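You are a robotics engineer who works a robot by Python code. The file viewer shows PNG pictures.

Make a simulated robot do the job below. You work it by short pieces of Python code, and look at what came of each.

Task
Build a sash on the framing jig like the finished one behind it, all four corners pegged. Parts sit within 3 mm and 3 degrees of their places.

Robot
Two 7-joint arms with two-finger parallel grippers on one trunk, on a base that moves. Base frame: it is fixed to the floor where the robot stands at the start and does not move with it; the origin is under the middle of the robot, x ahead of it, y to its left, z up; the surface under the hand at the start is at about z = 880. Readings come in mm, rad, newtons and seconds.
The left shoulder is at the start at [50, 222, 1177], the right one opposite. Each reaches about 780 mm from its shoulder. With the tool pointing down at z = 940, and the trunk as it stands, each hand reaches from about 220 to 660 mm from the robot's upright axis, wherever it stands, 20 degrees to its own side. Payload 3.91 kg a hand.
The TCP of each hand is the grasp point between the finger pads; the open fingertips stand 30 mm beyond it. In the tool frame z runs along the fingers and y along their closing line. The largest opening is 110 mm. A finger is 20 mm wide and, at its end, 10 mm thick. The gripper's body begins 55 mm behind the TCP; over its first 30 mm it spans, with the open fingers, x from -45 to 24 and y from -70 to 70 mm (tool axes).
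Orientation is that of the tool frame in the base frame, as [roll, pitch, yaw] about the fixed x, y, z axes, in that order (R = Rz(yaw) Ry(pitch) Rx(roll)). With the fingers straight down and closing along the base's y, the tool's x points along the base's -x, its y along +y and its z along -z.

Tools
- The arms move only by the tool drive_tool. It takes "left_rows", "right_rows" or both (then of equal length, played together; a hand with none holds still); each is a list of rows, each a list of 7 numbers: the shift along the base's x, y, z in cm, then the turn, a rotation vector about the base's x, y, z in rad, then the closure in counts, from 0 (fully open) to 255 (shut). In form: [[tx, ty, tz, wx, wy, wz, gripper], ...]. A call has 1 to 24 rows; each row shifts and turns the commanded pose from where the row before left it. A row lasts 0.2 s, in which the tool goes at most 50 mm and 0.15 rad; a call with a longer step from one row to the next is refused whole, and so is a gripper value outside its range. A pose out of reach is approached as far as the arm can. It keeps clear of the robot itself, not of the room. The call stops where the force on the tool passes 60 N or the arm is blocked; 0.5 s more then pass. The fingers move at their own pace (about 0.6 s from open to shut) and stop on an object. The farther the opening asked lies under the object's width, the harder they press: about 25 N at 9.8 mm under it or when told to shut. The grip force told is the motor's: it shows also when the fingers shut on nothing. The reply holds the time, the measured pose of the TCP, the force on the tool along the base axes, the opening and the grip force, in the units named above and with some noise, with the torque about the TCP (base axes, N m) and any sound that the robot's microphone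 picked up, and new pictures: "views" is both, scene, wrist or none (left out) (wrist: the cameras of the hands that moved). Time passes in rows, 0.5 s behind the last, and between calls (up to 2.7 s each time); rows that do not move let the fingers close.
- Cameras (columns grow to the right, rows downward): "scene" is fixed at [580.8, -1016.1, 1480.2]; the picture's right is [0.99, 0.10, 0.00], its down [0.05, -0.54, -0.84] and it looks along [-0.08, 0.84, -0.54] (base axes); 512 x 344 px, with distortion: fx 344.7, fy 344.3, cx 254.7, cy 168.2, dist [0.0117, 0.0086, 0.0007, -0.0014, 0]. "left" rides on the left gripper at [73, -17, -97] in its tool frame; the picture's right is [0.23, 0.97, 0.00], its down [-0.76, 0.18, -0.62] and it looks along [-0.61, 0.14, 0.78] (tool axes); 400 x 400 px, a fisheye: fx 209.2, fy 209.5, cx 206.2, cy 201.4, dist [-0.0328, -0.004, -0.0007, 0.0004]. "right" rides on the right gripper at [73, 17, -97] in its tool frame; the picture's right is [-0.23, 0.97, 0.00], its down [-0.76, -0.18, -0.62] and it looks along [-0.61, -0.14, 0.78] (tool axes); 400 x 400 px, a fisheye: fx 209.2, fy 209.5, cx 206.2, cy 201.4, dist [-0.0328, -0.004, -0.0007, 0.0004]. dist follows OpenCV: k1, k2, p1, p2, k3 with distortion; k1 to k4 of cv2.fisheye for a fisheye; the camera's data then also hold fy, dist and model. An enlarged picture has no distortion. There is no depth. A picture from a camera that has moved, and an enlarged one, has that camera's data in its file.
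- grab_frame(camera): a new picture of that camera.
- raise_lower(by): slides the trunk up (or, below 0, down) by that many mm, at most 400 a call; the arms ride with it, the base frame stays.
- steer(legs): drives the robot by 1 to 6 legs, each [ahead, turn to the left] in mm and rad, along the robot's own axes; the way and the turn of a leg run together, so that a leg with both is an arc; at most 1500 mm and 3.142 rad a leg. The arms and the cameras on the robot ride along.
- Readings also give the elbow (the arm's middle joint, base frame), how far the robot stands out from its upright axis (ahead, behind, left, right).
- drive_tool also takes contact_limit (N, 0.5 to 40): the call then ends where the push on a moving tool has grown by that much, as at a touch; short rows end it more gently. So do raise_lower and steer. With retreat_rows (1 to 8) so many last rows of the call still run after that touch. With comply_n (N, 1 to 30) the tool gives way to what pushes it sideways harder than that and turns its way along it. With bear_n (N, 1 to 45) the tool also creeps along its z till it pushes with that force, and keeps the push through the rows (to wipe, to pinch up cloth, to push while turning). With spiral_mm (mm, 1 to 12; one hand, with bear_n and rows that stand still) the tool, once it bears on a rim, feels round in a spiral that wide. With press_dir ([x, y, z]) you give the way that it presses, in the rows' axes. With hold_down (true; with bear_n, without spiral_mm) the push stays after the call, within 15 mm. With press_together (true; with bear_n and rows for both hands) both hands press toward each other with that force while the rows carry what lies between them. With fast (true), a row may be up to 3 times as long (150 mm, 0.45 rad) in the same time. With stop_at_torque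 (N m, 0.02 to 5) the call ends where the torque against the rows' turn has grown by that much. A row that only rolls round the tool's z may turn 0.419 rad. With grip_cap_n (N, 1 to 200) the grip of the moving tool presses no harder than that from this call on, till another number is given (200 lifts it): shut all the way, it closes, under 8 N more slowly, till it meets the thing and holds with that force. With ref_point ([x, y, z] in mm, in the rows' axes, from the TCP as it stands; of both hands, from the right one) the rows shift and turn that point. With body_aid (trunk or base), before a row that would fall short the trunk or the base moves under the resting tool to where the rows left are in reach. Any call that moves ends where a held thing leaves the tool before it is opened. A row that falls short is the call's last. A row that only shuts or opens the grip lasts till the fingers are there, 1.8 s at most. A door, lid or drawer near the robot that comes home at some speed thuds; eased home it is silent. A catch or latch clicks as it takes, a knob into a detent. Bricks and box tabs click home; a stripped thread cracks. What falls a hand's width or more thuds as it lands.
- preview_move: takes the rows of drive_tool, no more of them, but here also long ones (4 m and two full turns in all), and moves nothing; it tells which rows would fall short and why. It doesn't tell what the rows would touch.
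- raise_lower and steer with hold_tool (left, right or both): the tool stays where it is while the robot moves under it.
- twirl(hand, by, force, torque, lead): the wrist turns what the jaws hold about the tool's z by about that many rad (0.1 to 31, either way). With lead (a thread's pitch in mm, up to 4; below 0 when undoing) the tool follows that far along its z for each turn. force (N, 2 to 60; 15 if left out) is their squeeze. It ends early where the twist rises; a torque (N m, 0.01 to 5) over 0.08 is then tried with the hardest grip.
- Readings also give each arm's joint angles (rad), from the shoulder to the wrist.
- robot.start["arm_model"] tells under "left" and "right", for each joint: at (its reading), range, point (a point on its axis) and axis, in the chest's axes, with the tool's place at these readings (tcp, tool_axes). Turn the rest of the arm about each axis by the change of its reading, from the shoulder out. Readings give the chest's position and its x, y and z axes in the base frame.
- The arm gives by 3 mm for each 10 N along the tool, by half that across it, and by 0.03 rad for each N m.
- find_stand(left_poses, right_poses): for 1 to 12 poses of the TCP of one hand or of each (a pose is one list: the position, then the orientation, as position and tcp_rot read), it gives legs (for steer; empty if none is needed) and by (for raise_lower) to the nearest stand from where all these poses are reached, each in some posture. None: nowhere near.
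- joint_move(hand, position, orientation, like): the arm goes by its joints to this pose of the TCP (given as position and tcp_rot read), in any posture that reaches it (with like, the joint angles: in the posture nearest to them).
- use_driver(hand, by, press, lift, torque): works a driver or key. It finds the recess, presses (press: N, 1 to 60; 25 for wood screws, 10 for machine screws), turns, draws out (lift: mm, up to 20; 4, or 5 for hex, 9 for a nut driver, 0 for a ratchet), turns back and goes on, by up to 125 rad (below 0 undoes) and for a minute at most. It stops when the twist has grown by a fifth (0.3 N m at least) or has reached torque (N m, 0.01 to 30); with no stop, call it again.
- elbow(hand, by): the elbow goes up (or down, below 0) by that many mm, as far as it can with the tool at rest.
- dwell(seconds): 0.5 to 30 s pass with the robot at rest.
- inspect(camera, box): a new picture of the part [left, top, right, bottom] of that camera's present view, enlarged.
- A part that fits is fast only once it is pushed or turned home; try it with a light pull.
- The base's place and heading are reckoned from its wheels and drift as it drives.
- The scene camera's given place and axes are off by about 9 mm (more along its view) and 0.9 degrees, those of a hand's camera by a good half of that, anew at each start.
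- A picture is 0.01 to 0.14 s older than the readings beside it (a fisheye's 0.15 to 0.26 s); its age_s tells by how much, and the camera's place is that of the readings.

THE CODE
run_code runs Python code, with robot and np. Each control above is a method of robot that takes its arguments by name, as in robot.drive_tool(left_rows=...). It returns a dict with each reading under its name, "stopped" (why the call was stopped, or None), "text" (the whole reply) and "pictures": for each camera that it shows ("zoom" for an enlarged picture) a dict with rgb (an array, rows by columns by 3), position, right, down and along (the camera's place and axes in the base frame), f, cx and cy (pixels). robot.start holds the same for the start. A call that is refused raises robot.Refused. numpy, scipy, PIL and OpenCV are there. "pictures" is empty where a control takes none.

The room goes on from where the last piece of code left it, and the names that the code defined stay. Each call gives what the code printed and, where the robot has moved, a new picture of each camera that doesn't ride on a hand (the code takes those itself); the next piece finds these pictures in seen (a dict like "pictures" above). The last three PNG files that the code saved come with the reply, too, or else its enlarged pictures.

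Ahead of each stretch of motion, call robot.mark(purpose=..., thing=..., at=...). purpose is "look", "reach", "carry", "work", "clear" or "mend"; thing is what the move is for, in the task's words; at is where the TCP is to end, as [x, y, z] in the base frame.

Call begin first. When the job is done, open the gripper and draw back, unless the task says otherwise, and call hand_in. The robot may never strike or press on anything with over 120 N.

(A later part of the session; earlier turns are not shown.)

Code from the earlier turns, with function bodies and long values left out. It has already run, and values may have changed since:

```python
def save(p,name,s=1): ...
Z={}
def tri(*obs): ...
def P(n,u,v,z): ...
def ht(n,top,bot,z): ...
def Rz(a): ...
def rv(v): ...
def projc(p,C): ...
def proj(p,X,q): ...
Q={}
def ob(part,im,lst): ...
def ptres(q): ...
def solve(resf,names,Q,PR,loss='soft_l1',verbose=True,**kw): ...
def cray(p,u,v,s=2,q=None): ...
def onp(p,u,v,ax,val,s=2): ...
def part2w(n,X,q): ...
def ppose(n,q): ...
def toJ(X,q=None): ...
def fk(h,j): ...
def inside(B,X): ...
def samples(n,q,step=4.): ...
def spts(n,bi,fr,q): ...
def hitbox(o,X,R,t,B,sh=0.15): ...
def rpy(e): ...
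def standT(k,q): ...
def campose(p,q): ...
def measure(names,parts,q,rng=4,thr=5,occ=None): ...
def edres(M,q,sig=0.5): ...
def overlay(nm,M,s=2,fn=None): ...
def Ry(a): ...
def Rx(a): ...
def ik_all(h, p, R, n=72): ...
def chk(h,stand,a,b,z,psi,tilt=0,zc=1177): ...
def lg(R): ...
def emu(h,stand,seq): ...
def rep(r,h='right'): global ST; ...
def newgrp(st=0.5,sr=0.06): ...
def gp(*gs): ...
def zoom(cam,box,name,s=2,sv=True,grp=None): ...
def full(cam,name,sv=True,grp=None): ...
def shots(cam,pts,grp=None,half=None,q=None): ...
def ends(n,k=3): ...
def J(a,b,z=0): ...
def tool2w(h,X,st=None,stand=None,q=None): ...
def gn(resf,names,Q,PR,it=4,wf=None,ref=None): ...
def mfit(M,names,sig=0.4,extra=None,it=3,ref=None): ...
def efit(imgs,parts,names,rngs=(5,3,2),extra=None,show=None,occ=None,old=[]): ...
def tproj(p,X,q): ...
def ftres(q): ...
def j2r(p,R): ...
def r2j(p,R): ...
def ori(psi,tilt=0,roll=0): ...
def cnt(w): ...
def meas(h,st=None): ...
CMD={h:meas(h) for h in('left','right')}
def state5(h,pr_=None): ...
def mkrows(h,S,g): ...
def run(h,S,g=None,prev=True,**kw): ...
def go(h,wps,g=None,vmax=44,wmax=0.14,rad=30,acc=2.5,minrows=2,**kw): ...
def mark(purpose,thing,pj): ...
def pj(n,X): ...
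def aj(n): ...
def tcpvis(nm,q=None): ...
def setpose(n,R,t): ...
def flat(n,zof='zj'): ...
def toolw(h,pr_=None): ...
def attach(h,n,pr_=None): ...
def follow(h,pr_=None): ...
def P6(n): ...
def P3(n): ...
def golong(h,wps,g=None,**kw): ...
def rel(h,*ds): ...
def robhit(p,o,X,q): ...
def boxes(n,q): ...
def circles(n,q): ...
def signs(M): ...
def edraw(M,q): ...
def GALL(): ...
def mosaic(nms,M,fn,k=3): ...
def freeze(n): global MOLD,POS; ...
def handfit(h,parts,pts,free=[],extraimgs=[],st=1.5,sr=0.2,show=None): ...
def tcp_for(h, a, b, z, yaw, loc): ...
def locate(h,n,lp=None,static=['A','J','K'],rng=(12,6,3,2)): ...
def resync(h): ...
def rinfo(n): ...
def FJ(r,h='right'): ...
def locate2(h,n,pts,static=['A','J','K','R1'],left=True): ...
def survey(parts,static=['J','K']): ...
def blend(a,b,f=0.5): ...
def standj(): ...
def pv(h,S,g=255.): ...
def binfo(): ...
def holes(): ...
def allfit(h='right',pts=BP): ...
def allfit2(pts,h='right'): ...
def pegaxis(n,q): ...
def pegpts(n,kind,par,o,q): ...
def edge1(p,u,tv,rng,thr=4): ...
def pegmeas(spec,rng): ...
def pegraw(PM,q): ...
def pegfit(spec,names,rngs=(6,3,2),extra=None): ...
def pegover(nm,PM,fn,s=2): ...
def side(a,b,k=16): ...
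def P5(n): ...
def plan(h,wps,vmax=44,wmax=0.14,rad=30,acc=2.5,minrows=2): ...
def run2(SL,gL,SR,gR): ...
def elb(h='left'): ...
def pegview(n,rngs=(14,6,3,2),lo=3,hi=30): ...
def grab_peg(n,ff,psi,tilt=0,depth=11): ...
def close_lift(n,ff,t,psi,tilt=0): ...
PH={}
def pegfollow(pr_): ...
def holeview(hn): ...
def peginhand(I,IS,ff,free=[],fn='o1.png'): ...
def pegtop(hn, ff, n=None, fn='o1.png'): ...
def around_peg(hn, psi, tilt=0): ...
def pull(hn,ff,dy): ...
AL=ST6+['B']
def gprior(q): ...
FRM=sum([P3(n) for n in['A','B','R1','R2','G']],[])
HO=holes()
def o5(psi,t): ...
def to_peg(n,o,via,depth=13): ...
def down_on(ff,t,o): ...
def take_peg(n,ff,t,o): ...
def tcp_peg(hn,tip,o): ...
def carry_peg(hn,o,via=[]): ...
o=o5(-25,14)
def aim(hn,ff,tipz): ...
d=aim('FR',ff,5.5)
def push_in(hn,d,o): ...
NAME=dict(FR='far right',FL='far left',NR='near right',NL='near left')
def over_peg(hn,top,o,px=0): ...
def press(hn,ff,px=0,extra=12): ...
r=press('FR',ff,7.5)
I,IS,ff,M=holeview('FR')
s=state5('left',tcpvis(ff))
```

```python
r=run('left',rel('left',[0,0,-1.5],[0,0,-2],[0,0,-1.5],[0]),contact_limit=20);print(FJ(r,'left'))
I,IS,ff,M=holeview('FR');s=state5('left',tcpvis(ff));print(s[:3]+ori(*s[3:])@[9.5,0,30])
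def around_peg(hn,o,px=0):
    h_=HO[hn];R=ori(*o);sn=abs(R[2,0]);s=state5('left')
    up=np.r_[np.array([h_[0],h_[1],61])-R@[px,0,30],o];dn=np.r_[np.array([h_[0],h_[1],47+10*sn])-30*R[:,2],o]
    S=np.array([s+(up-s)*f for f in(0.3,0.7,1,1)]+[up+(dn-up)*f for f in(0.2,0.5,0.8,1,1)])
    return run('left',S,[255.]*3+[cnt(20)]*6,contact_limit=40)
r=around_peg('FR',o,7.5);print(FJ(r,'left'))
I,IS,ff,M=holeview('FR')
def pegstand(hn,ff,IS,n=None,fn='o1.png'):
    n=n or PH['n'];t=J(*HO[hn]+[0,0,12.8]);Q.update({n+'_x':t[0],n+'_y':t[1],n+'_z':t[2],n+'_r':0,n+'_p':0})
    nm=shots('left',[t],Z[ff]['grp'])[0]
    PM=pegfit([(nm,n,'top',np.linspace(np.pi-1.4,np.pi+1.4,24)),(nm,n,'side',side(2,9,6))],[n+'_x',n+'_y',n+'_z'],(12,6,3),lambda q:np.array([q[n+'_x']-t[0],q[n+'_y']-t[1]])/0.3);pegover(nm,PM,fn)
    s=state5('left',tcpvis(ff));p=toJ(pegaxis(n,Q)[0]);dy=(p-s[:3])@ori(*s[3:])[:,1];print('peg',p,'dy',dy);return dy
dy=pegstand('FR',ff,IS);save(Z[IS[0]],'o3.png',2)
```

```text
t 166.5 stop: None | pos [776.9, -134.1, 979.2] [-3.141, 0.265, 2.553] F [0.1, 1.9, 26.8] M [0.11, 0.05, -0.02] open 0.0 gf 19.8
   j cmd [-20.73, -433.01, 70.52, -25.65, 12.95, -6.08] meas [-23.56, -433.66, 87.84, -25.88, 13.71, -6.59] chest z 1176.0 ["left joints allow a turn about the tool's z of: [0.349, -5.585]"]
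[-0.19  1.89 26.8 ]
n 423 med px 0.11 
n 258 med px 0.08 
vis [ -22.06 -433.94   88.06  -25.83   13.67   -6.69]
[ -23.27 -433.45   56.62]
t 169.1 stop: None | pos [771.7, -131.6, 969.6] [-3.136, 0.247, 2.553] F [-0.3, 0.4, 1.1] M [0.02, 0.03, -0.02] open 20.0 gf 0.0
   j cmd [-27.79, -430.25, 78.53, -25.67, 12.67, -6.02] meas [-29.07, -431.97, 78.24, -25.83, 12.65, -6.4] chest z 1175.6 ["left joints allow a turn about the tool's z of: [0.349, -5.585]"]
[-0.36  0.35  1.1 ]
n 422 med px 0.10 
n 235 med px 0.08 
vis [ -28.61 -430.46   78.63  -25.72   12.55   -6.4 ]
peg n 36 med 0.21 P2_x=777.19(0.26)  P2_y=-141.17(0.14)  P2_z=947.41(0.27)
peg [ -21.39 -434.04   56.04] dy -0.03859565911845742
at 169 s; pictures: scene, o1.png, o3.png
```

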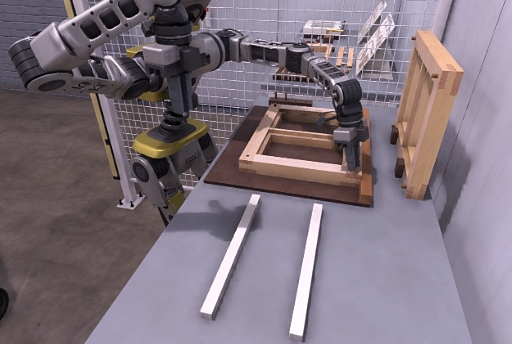

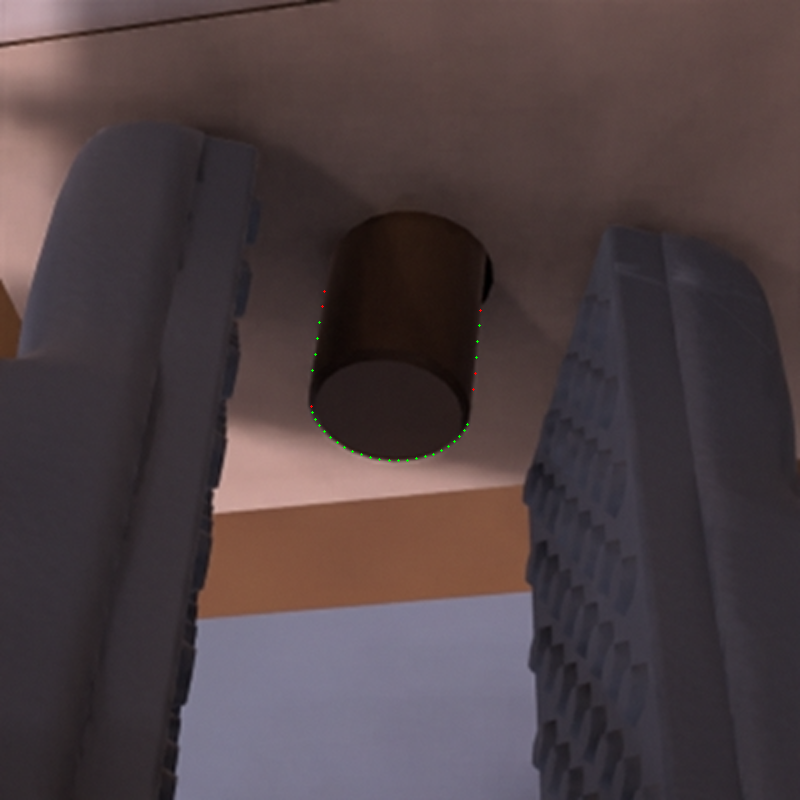

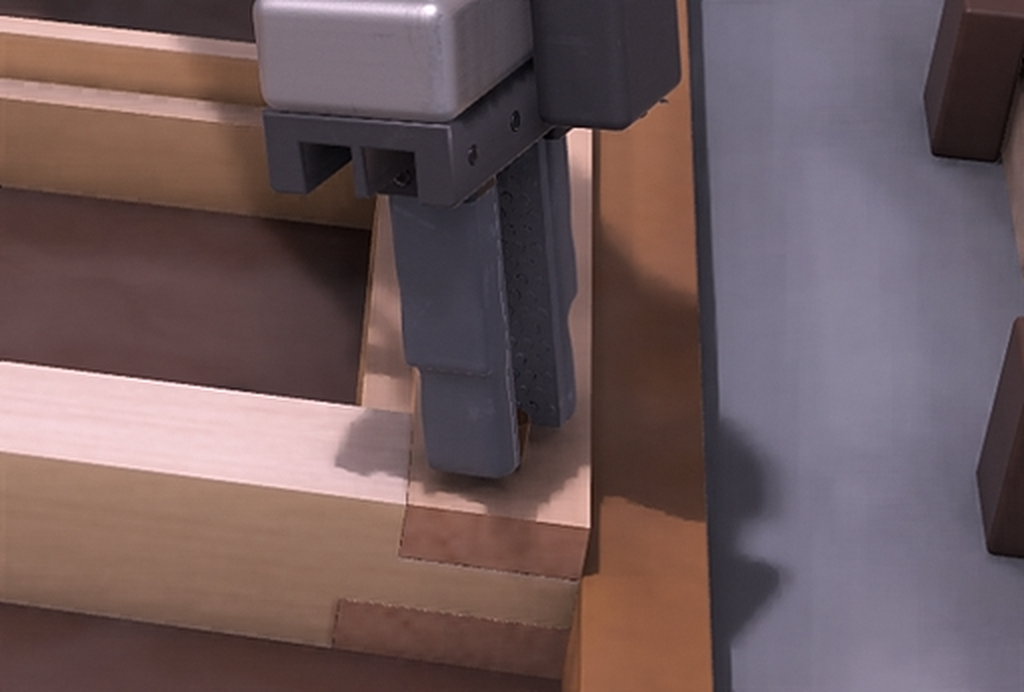

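```python
def pull(hn,ff,dy):
    CMD['left']=tcpvis(ff);s=state5('left');y=ori(*s[3:])[:,1]
    r=run('left',rel('left',y*dy*0.7,[0],[0,0,0.9],[0,0,1],[0,0,1],[0,0,0.8],[0],[0]),[cnt(16)]+[255.]*7);print('pull',FJ(r,'left'))
    I,IS,ff,M=holeview(hn);pegtop2(hn,ff);return r
def pegtop2(hn,ff): Q[PH['n']+'_z']=Q['zj']+56.5;pegtop(hn,ff)
r=pull('FR',ff,dy)
```

```text
t 171.3 stop: None | pos [772.5, -129.9, 972.3] [-3.135, 0.242, 2.554] F [-0.8, 0.8, -5.9] M [0.0, 0.01, -0.02] open 8.6 gf 24.9
   j cmd [-28.62, -430.48, 82.33, -25.72, 12.55, -6.4] meas [-28.54, -430.17, 80.94, -25.75, 12.38, -6.31] chest z 1175.6 ["left joints allow a turn about the tool's z of: [0.349, -5.585]"]
pull [-0.91  0.67 -5.9 ]
n 409 med px 0.41 
n 210 med px 0.14 
vis [ -28.08 -430.55   78.37  -25.8    12.29   -6.18]
peg n 14 med 1.13 P2_z=947.62(0.11)
proud by hand 12.50, by picture 12.26
at 171 s; pictures: scene, o1.png
```

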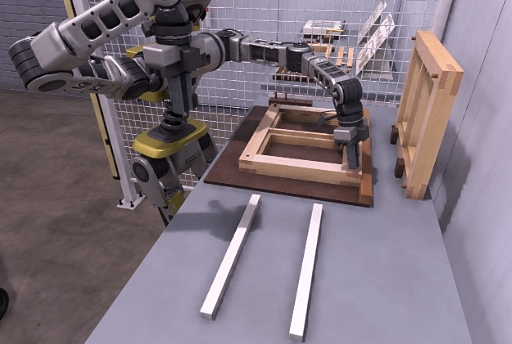

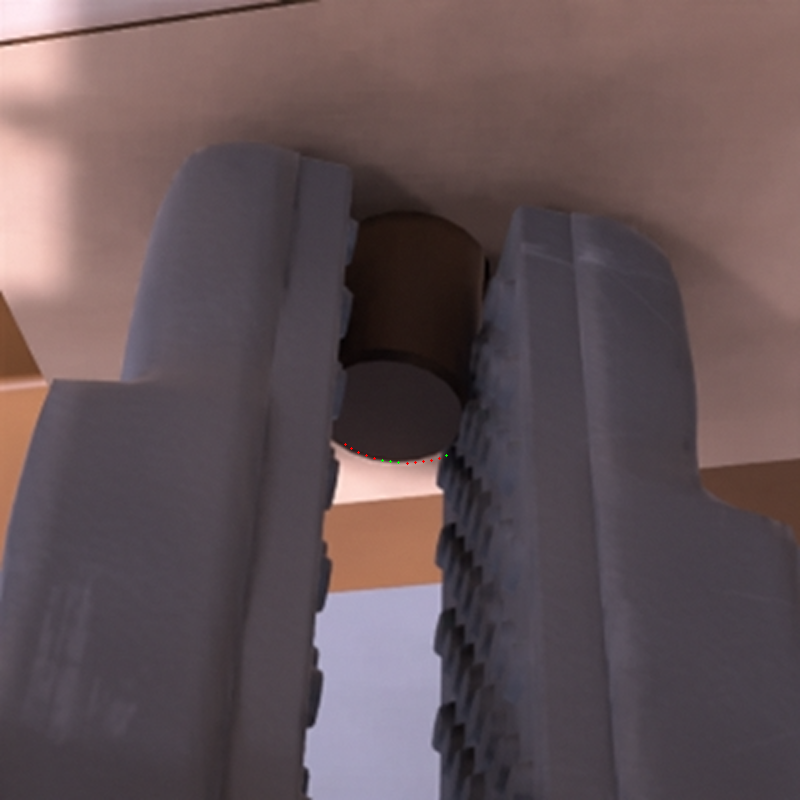

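```python
def letgo(hn):
    mark('clear','peg in the %s corner'%NAME[hn],HO[hn]+[0,0,80])
    r=run('left',rel('left',[0,0,-1.7],[0,0,-1.7],[0]),[255.,255.,cnt(28)]);CMD['left']=blend(CMD['left'],meas('left'));return state5('left')
def framefit(IL=[]):
    gr=newgrp(1.5,0.15);pts=[J(*h) for h in HO.values()]+[J(-30,-230,30),J(-330,-230,30),J(-180,-27,30),J(-180,-433,30)]
    IR=shots('right',pts+[J(0,-520,10),J(-450,-530,0)],gr);IS=shots('scene',pts);gs=[gr]+([Z[IL[0]]['grp']] if IL else [])
    efit(IR,AL,gp(gr),(8,4),show=[]);M=efit(IL+IR+IS,AL,gp(*gs)+FRM,(5,3,2),show=[],extra=gprior);HO.update(holes());return IS,IR,M
s=letgo('FR')
o=o5(22,0);mark('reach','peg for the far left corner',[-323.5,129,67])
t=to_peg('P1',o,[[s[0]-3,s[1]+2,128,*s[3:]]])
framefit();ff=pegview('P1')
```

```text
t 172.3 stop: None | pos [773.0, -130.7, 972.4] [-3.135, 0.244, 2.554] F [-0.3, 1.1, 0.4] M [0.02, 0.0, 0.01] open 27.4 gf 0.1
   j cmd [-28.62, -430.48, 78.93, -25.72, 12.55, -6.4] meas [-27.92, -430.88, 81.04, -25.76, 12.48, -6.36] chest z 1175.6 ["left joints allow a turn about the tool's z of: [0.349, -5.585]"]
t 177.2 stop: None | pos [564.7, 465.5, 983.0] [3.141, -0.002, -2.914] F [0.1, -0.3, 1.6] M [-0.01, 0.0, -0.01] open 27.4 gf 0.0
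   j cmd [-323.55, 128.76, 92.91, 22.0, -0.0, -0.0] meas [-323.48, 127.23, 91.64, 21.69, -0.12, -0.01] chest z 1178.0 ["left joints allow a turn about the tool's z of: [0.524, -5.411]"]
elbow [-604.18  199.86  271.54]
n 2646 med px 0.16 
n 5464 med px 0.12 
FL [-21.18 -27.38  44.  ] tenon hole off [0.07 0.25]
FR [ -21.22 -433.38   44.  ] tenon hole off [-0.06 -0.07]
NL [-339.03  -26.8    44.  ] tenon hole off [-0.07 -0.89]
NR [-339.42 -432.8    44.  ] tenon hole off [ 0.14 -0.09]
n 499 med px 0.24 
n 586 med px 0.13 
peg n 112 med 0.16 P1_x=566.65(0.09)  P1_y=461.85(0.06)  P1_z=941.38(0.18)  P1_r=-0.26(0.42)  P1_p=-0.28(0.23)
vis [-324.52  128.18   92.01   21.89   -0.21    0.01] peg [-323.35  128.79   50.02]
at 177 s; pictures: scene, o1.png, o2.png
```

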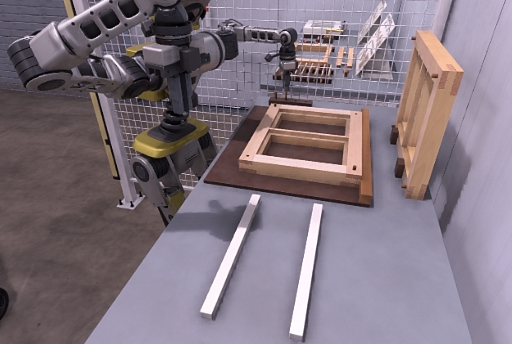

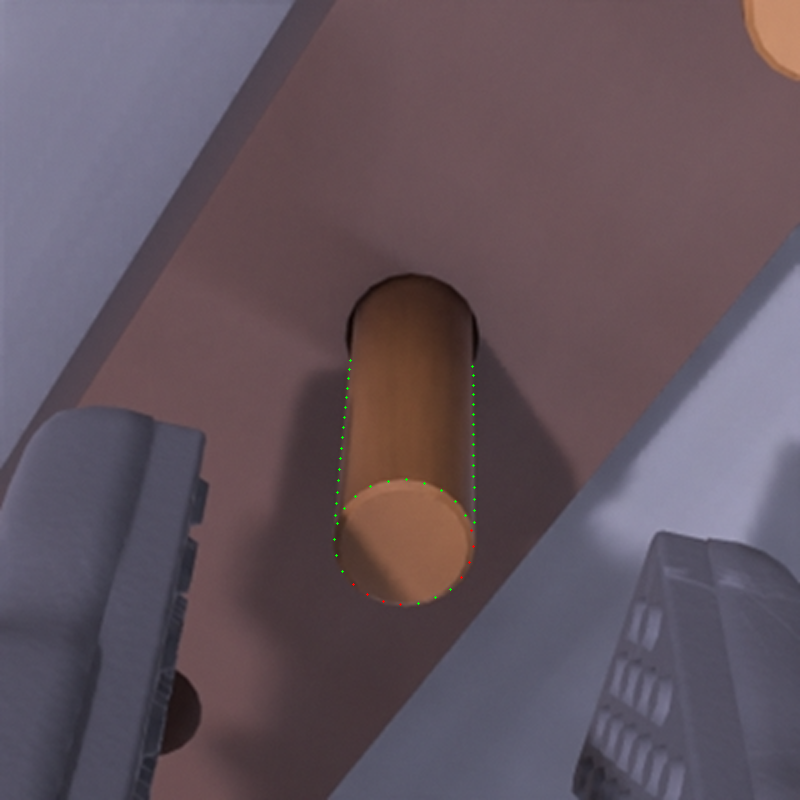

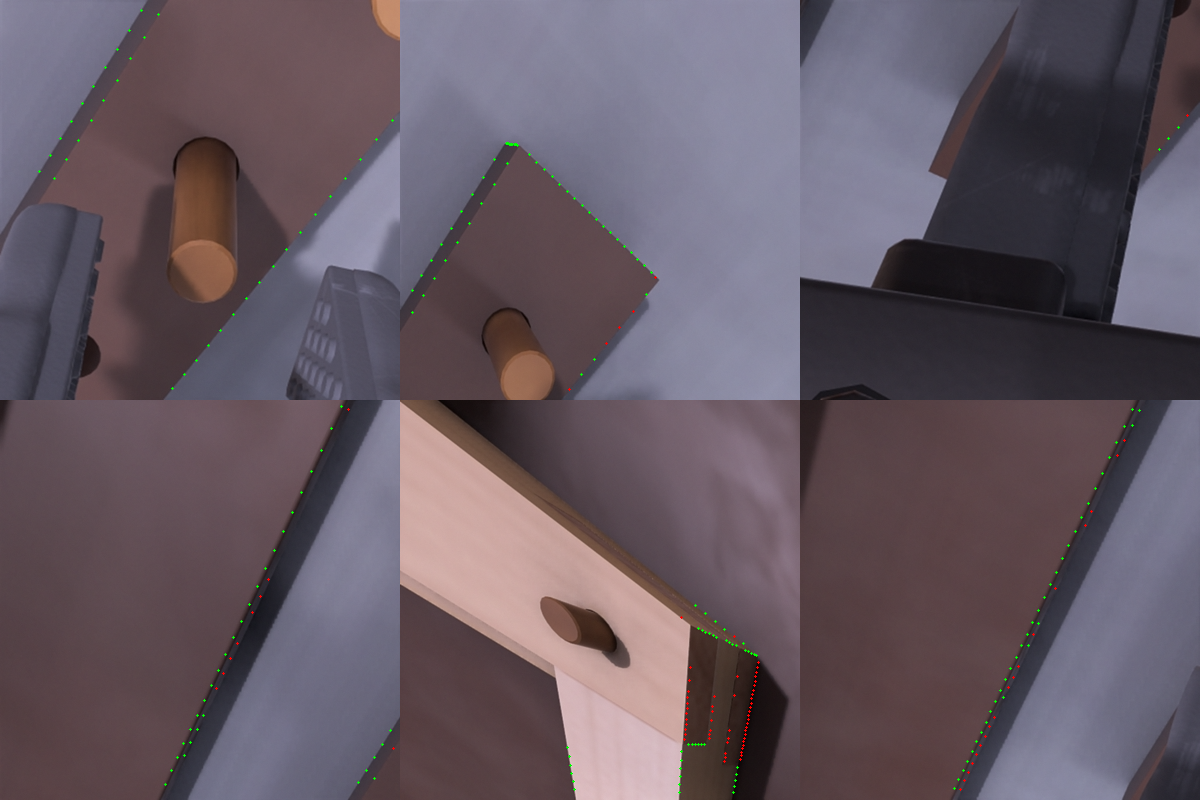

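```python
take_peg('P1',ff,t,o)
o=o5(15,0);mark('carry','peg to the far left corner',tcp_peg('FL',5,o))
r=carry_peg('FL',o)
I,IS,ff,M=holeview('FL');PM=peginhand(I,IS,ff);pegover(IS[0],PM,'o2.png');print(HO['FL']);d=aim('FL',ff,47.5)
```

```text
t 178.9 stop: None | pos [566.2, 466.6, 958.4] [3.141, -0.002, -2.914] F [0.7, 0.3, -0.4] M [0.01, 0.03, 0.0] open 27.4 gf 0.0
   j cmd [-323.55, 128.76, 66.91, 22.0, -0.0, -0.0] meas [-322.16, 128.55, 67.04, 21.69, -0.12, -0.01] chest z 1174.9 ["left joints allow a turn about the tool's z of: [0.524, -5.411]"]
n 405 med px 0.22 
n 442 med px 0.19 
peg n 110 med 0.22 P1_x=566.66(0.10)  P1_y=461.96(0.06)  P1_z=941.19(0.17)  P1_r=-0.16(0.41)  P1_p=-0.20(0.24)
vis [-323.66  128.26   68.01   21.86   -0.14    0.  ] peg [-323.36  128.9    49.83]
t 179.6 stop: None | pos [565.9, 466.6, 958.4] [-3.14, 0.007, -2.914] F [0.1, -0.4, 0.2] M [0.0, 0.01, -0.04] open 8.5 gf 24.9
   j cmd [-323.59, 128.56, 67.35, 21.94, -0.05, 0.0] meas [-322.45, 128.5, 67.04, 21.69, 0.41, 0.06] chest z 1174.9 ["left joints allow a turn about the tool's z of: [0.524, -5.411]"]
19
t 183.6 stop: None | pos [840.2, 267.7, 1022.8] [-3.141, 0.001, -3.027] F [0.0, 1.2, 0.2] M [-0.01, -0.02, -0.02] open 8.5 gf 25.2
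   j cmd [-21.58, -27.47, 130.52, 15.0, -0.0, -0.0] meas [-21.37, -26.91, 131.44, 15.21, 0.06, -0.02] chest z 1176.0 ["left joints allow a turn about the tool's z of: [0.524, -5.236]"]
n 600 med px 0.14 
n 388 med px 0.15 
vis [-21.88 -26.61 130.75  15.35   0.1    0.23]
peg n 70 med 0.24 P1_x=840.91(0.16)  P1_y=261.55(0.10)  P1_z=1004.34(0.23)  P1_r=0.09(0.13)  P1_p=-0.21(0.15)
in hand [-0.66  0.06 17.77] [  -0.39   -0.04 -100.  ] top [-21.23 -26.31 112.98] tip [-21.35 -26.12  56.68]
[-21.18 -27.38  44.  ]
move [ 0.15 -1.22 -9.18]
at 184 s; pictures: scene, o1.png, o2.png
```

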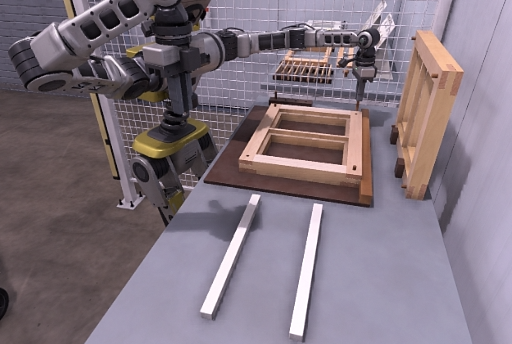

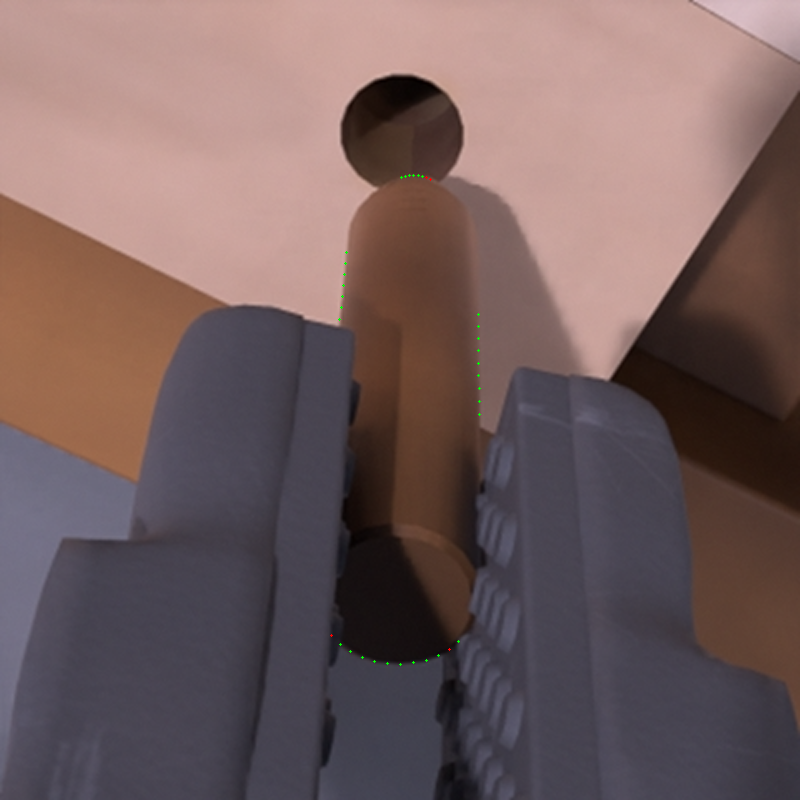

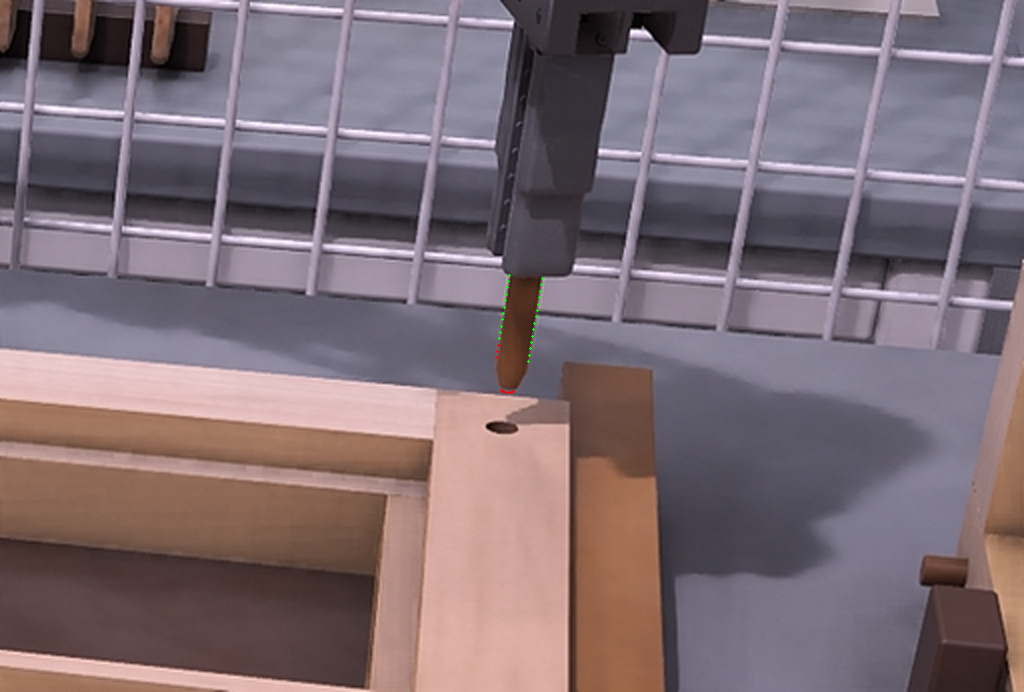

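```python
def enter(hn,ff):
    d=aim(hn,ff,40.5)*[0.6,0.6,1]
    r=run('left',rel('left',d*[.4,.4,.12],d*[.6,.6,.25],d*[0,0,.25],d*[0,0,.2],d*[0,0,.12],d*[0,0,.06],[0]),contact_limit=6);print(FJ(r,'left'));return r
r=enter('FL',ff)
I,IS,ff,M=holeview('FL');d=aim('FL',ff,5.5);overlay(I[0],M,fn='o2.png')
assert r['stopped'] is None and np.abs(d[:2]).max()<2 and abs(FJ(r,'left')[2])<3
r=push_in('FL',d,o)
I,IS,ff,M=holeview('FL');pegtop('FL',ff);save(Z[IS[0]],'o3.png',2)
```

```text
move [  0.15  -1.22 -16.18]
t 185.2 stop: None | pos [840.2, 266.7, 1007.1] [-3.141, 0.001, -3.027] F [0.3, 1.3, -0.3] M [-0.02, -0.03, -0.02] open 8.5 gf 24.8
   j cmd [-21.79, -27.35, 114.56, 15.35, 0.1, 0.23] meas [-21.22, -27.9, 115.74, 15.21, 0.06, -0.02] chest z 1176.0 ["left joints allow a turn about the tool's z of: [0.524, -5.236]"]
[ 0.1   1.33 -0.3 ]
n 556 med px 0.13 
n 335 med px 0.16 
vis [-21.29 -26.94 115.83  15.35   0.15   0.22]
move [ -0.49  -0.88 -36.27]
t 188.0 stop: None | pos [840.5, 266.4, 970.9] [-3.136, 0.007, -3.029] F [-0.1, -1.2, 6.3] M [-0.05, 0.0, 0.02] open 8.5 gf 25.2
   j cmd [-21.64, -27.56, 78.06, 15.35, 0.15, 0.22] meas [-20.88, -28.15, 79.54, 15.09, 0.47, -0.2] chest z 1176.0 ["left joints allow a turn about the tool's z of: [0.524, -5.236]"]
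[ 0.08 -1.2   6.3 ]
n 457 med px 0.13 
n 253 med px 0.10 
vis [-21.89 -27.12  80.08  15.28   0.28  -0.12]
peg n 13 med 0.78 P1_z=953.95(0.12)
proud by hand 18.31, by picture 18.59
at 188 s; pictures: scene, o2.png, o1.png, o3.png
```

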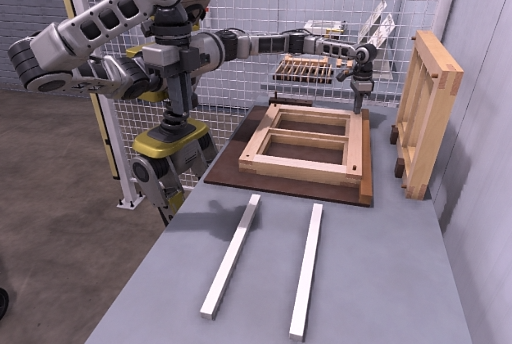

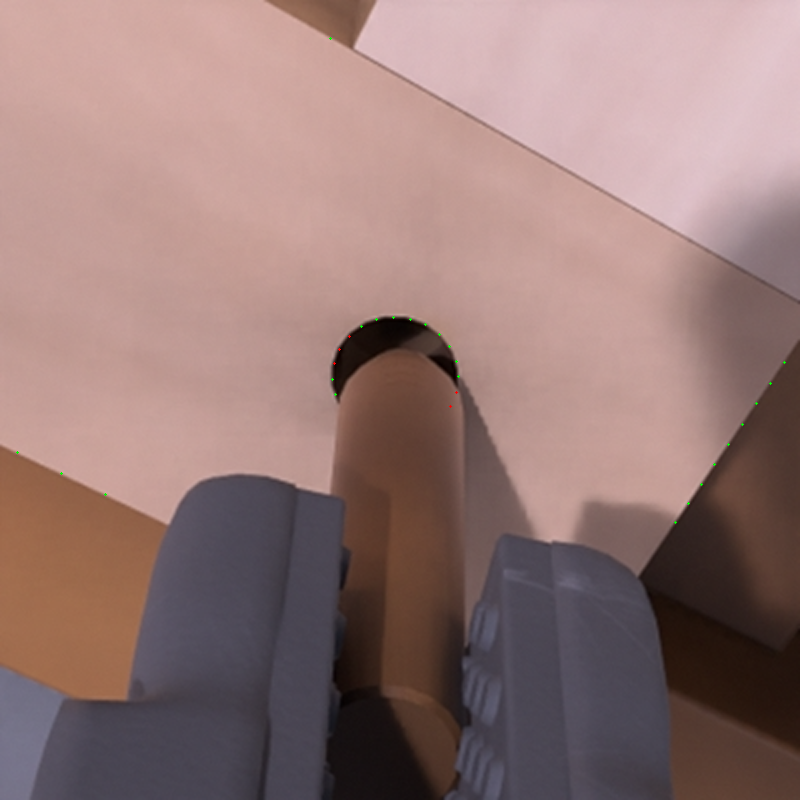

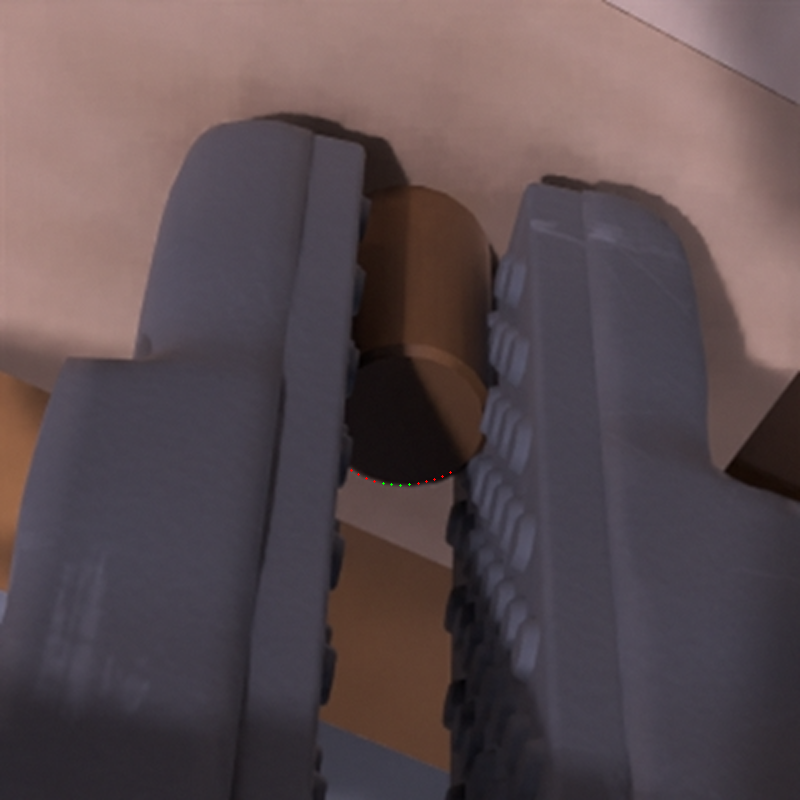

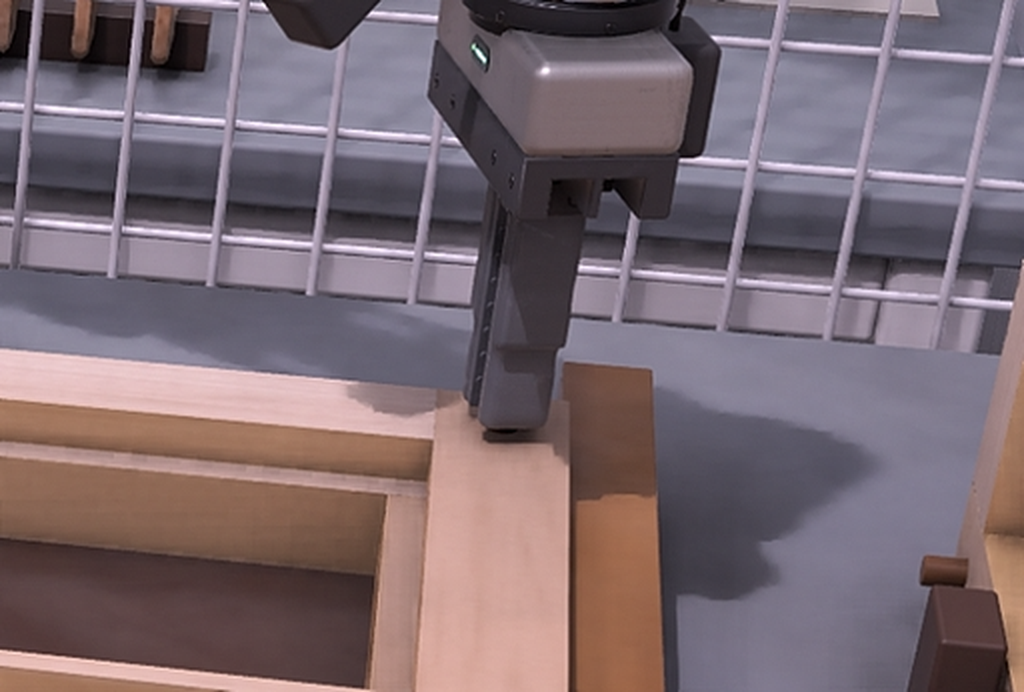

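```python
r=over_peg('FL',62.6,o)
I,IS,ff,M=holeview('FL');assert r['left_opening']<2
r=press('FL',ff,0,14)
I,IS,ff,M=holeview('FL');s=state5('left',tcpvis(ff));print(s[:3]+ori(*s[3:])@[0,0,30]);save(Z[IS[0]],'o3.png',2)
```

```text
t 190.0 stop: None | pos [839.4, 266.6, 986.3] [-3.138, 0.003, -3.035] F [-0.6, 0.6, 0.0] M [0.01, 0.02, -0.02] open 0.0 gf 17.1
   j cmd [-21.18, -27.38, 97.6, 15.0, -0.0, -0.0] meas [-22.0, -28.12, 94.94, 14.75, 0.22, -0.16] chest z 1175.9 ["left joints allow a turn about the tool's z of: [0.524, -5.236]"]
n 491 med px 0.12 
n 289 med px 0.12 
vis [-22.25 -26.91  95.29  14.76   0.22  -0.06]
tip [-22.14 -26.94  65.29] stroke -22.69497739736942
t 192.4 stop: None | pos [842.1, 265.8, 977.0] [-3.131, 0.011, -3.037] F [-2.9, 1.7, 23.5] M [0.08, 0.1, -0.03] open 0.0 gf 17.2
   j cmd [-21.58, -27.22, 72.6, 14.76, 0.22, -0.06] meas [-19.21, -28.5, 85.64, 14.63, 0.76, -0.43] chest z 1176.1 ["left joints allow a turn about the tool's z of: [0.524, -5.236]", 'heard: snap']
[-3.12  1.24 23.5 ]
n 478 med px 0.14 
n 264 med px 0.15 
vis [-20.78 -27.4   86.69  14.81   0.84  -0.29]
[-20.33 -27.55  56.69]
at 192 s; pictures: scene, o3.png
```

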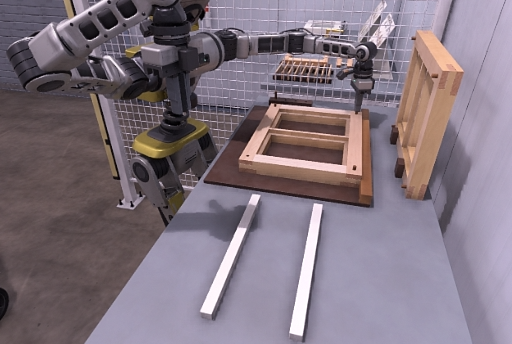

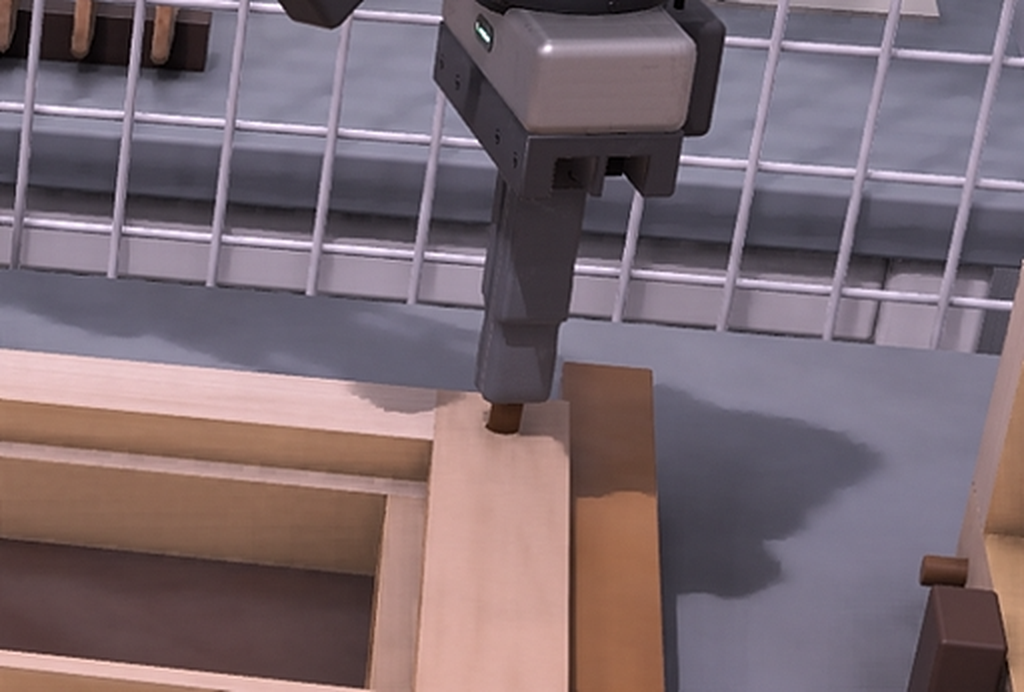

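```python
r=around_peg('FL',o);print(FJ(r,'left'))
I,IS,ff,M=holeview('FL');dy=pegstand('FL',ff,IS,fn='o2.png');assert abs(dy)<2.5 and r['stopped'] is None
r=pull('FL',ff,dy)
```

```text
t 194.8 stop: None | pos [841.0, 262.9, 968.6] [-3.139, -0.002, -3.03] F [-0.4, -0.3, 0.0] M [0.0, 0.0, -0.02] open 19.9 gf 0.1
   j cmd [-21.18, -27.38, 77.0, 15.0, 0.0, 0.0] meas [-19.86, -31.53, 77.24, 15.04, -0.07, -0.17] chest z 1175.8 ["left joints allow a turn about the tool's z of: [0.524, -5.236]"]
[-0.35 -0.36  0.  ]
n 466 med px 0.14 
n 261 med px 0.20 
vis [-20.36 -28.66  78.7   15.11  -0.2   -0.06]
peg n 36 med 0.30 P1_x=840.93(0.27)  P1_y=260.06(0.10)  P1_z=947.29(0.43)
peg [-20.97 -27.78  55.93] dy 1.0055904421302913
t 196.6 stop: None | pos [841.2, 264.9, 970.9] [-3.139, -0.003, -3.03] F [-1.0, -1.4, -6.7] M [-0.04, 0.04, -0.02] open 8.3 gf 24.5
   j cmd [-20.54, -27.98, 82.4, 15.11, -0.2, -0.06] meas [-19.96, -29.53, 79.54, 15.04, -0.13, -0.19] chest z 1175.8 ["left joints allow a turn about the tool's z of: [0.524, -5.236]"]
pull [-0.78 -1.53 -6.7 ]
n 459 med px 0.24 
n 247 med px 0.16 
vis [-20.62 -27.17  78.71  15.12  -0.4   -0.21]
peg n 14 med 0.27 P1_z=947.59(0.10)
proud by hand 12.50, by picture 12.23
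at 197 s; pictures: scene, o2.png, o1.png
```

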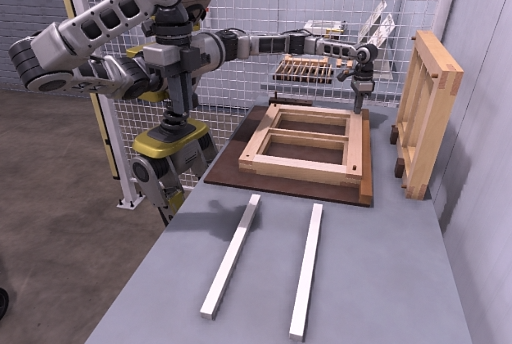

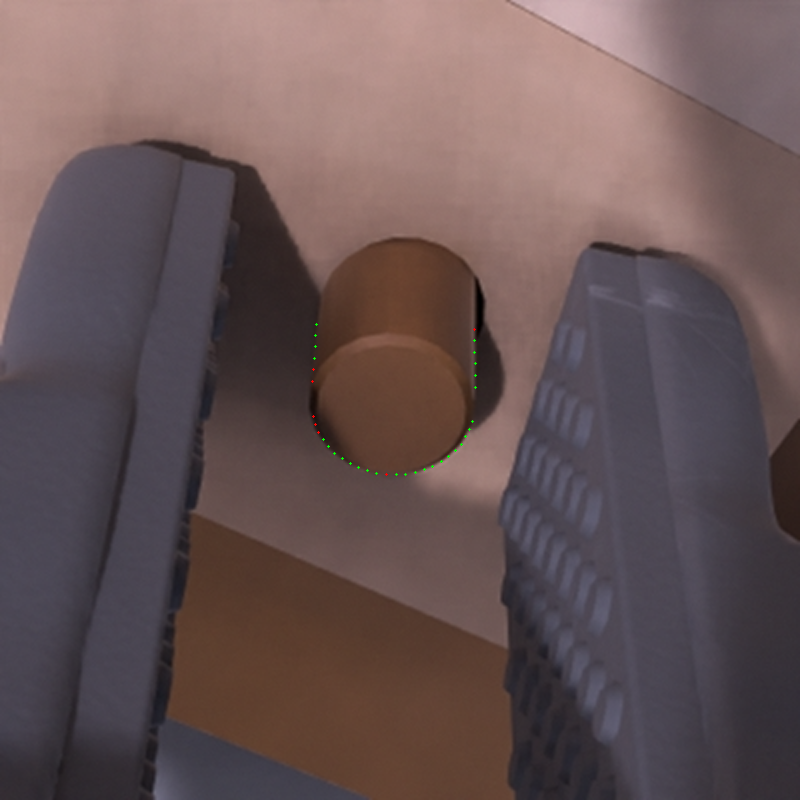

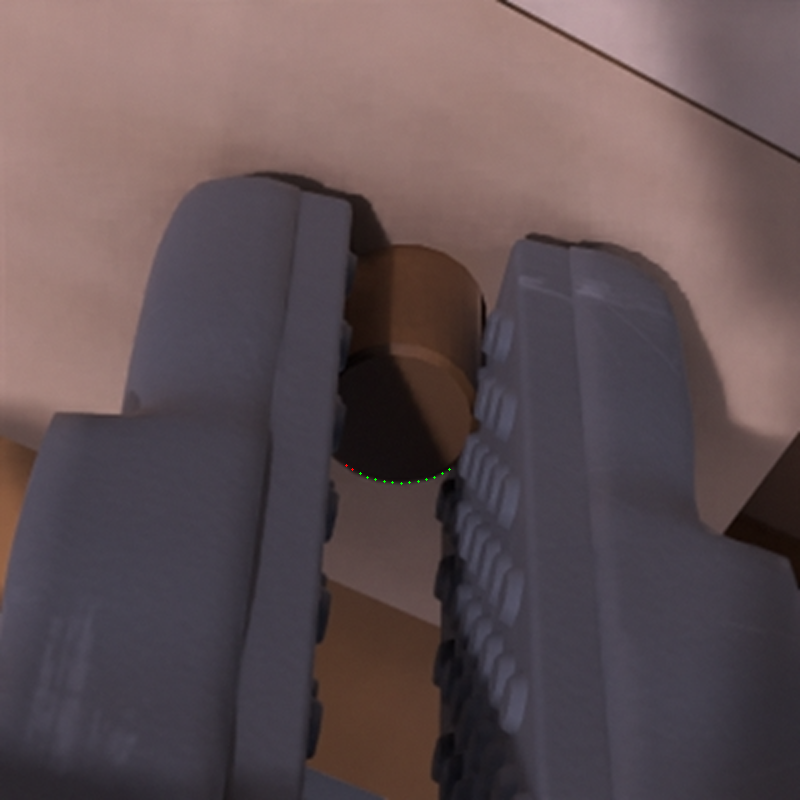

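```python
s=letgo('FL')
o=o5(22,0);mark('reach','peg for the near right corner',[-368.4,129,67])
t=to_peg('P0',o,[[s[0]-2,s[1]+1,128,*s[3:]]])
framefit();ff=pegview('P0')
```

```text
t 197.4 stop: None | pos [841.7, 266.3, 970.7] [-3.137, -0.002, -3.03] F [-0.1, 0.0, 0.4] M [0.01, 0.01, 0.0] open 27.3 gf 0.1
   j cmd [-20.54, -27.98, 79.0, 15.11, -0.2, -0.06] meas [-19.68, -28.07, 79.34, 15.04, -0.04, -0.28] chest z 1175.9 ["left joints allow a turn about the tool's z of: [0.524, -5.236]"]
t 201.1 stop: None | pos [520.6, 473.5, 985.2] [3.14, -0.005, -2.908] F [0.9, -0.6, -0.4] M [-0.01, -0.02, 0.02] open 27.3 gf 0.0
   j cmd [-368.41, 129.05, 92.8, 22.0, -0.0, -0.0] meas [-368.28, 128.51, 93.84, 22.03, -0.3, -0.02] chest z 1175.1 ["left joints allow a turn about the tool's z of: [0.349, -5.411]"]
elbow [-650.89  180.42  285.74]
n 2642 med px 0.16 
n 5437 med px 0.12 
FL [-21.21 -26.95  44.  ] tenon hole off [ 0.07 -0.09]
FR [ -21.25 -432.95   44.  ] tenon hole off [-0.05 -0.5 ]
NL [-339.06  -26.8    44.  ] tenon hole off [-0.07 -0.87]
NR [-339.42 -432.8    44.  ] tenon hole off [ 0.12 -0.09]
n 499 med px 0.25 
n 590 med px 0.33 
peg n 112 med 0.28 P0_x=522.09(0.10)  P0_y=468.94(0.06)  P0_z=941.33(0.18)  P0_r=-0.55(0.42)  P0_p=-0.37(0.24)
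vis [-369.15  128.66   94.08   22.11   -0.21   -0.12] peg [-368.47  128.85   49.97]
at 201 s; pictures: scene, o1.png, o2.png
```

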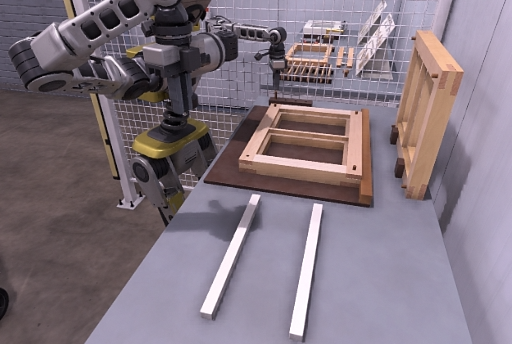

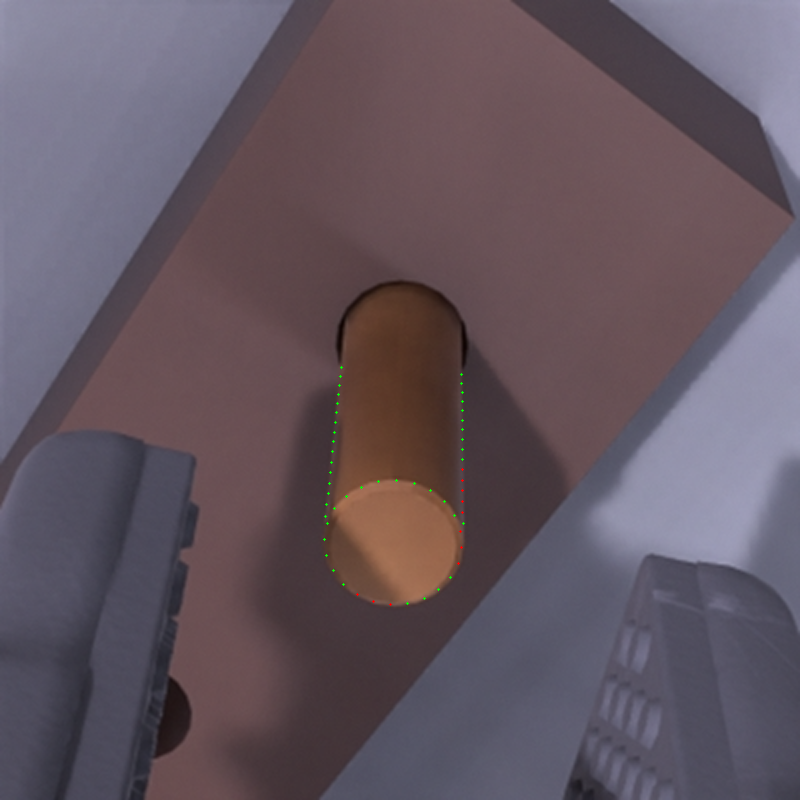

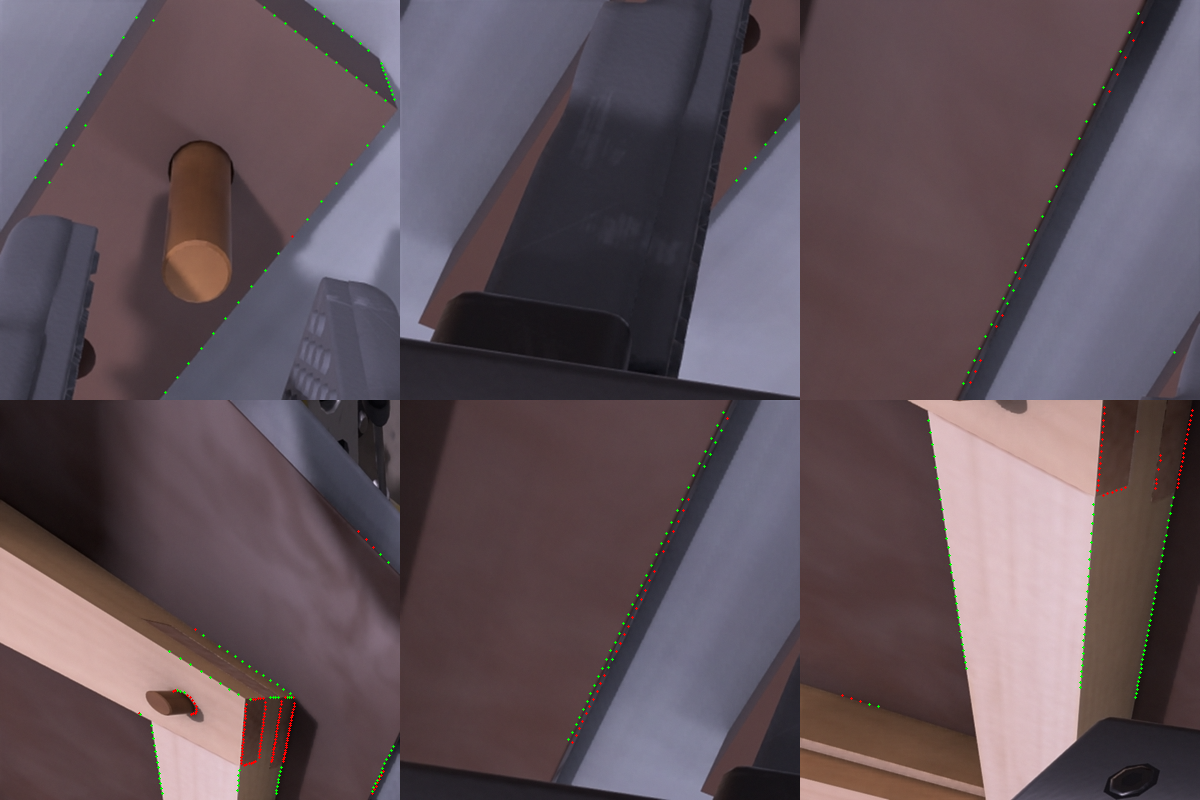

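```python
take_peg('P0',ff,t,o)
o=o5(-20,0);mark('carry','peg to the near right corner',tcp_peg('NR',5,o))
r=carry_peg('NR',o,[[-285,50,150,*o5(14,0)],[-252,-85,150,*o5(4,0)],[-270,-230,150,*o5(-6,0)]])
I,IS,ff,M=holeview('NR');PM=peginhand(I,IS,ff);pegover(IS[0],PM,'o2.png');print(HO['NR']);d=aim('NR',ff,47.5)
```

```text
t 202.9 stop: None | pos [520.3, 475.2, 957.1] [-3.14, 0.005, -2.909] F [0.2, 0.4, 0.6] M [-0.03, 0.05, 0.02] open 27.3 gf 0.1
   j cmd [-368.41, 129.05, 66.8, 22.0, -0.0, -0.0] meas [-368.83, 130.15, 65.74, 21.97, 0.3, 0.02] chest z 1174.9 ["left joints allow a turn about the tool's z of: [0.349, -5.585]"]
n 396 med px 0.23 
n 409 med px 0.28 
peg n 112 med 0.17 P0_x=522.36(0.10)  P0_y=468.83(0.06)  P0_z=941.47(0.18)  P0_r=-0.12(0.43)  P0_p=-0.23(0.22)
vis [-369.98  129.97   66.04   22.07    0.27    0.07] peg [-368.19  128.78   50.11]
t 203.6 stop: None | pos [520.3, 474.0, 957.6] [3.141, -0.004, -2.911] F [-0.9, 0.3, 0.1] M [0.01, -0.01, 0.03] open 8.4 gf 25.3
   j cmd [-369.04, 129.42, 66.5, 22.03, 0.11, 0.03] meas [-368.65, 128.96, 66.24, 21.86, -0.23, -0.05] chest z 1174.9 ["left joints allow a turn about the tool's z of: [0.524, -5.585]"]
26
t 204.9 stop: None | pos [520.5, 473.5, 998.0] [3.141, -0.004, -2.911] F [0.1, 0.6, 0.1] M [-0.01, 0.01, 0.01] open 8.4 gf 25.0
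   j cmd [-369.04, 129.42, 106.47, 22.03, 0.11, 0.03] meas [-368.38, 128.5, 106.64, 21.86, -0.23, -0.05] chest z 1174.9 ["left joints allow a turn about the tool's z of: [0.349, -5.411]"]
t 209.3 stop: None | pos [462.9, -85.2, 1021.3] [-3.141, 0.002, 2.64] F [1.2, 0.2, -0.3] M [0.01, 0.06, 0.01] open 8.4 gf 24.6
   j cmd [-339.8, -432.68, 129.39, -20.0, -0.0, -0.0] meas [-341.34, -432.51, 129.94, -20.09, 0.1, -0.07] chest z 1175.0 ["left joints allow a turn about the tool's z of: [1.396, -5.236]"]
n 879 med px 0.10 
n 554 med px 0.07 
vis [-340.96 -432.06  130.51  -20.      0.08   -0.08]
peg n 71 med 0.15 P0_x=463.43(0.13)  P0_y=-90.34(0.09)  P0_z=1005.52(0.17)  P0_r=0.59(0.11)  P0_p=-0.17(0.14)
in hand [-1.82 -0.04 16.35] [ -1.22   0.16 -99.99] top [-339.24 -432.74  114.16] tip [-339.83 -432.67   57.87]
[-339.42 -432.8    44.  ]
move [  0.28  -0.12 -10.37]
at 209 s; pictures: scene, o1.png, o2.png
```

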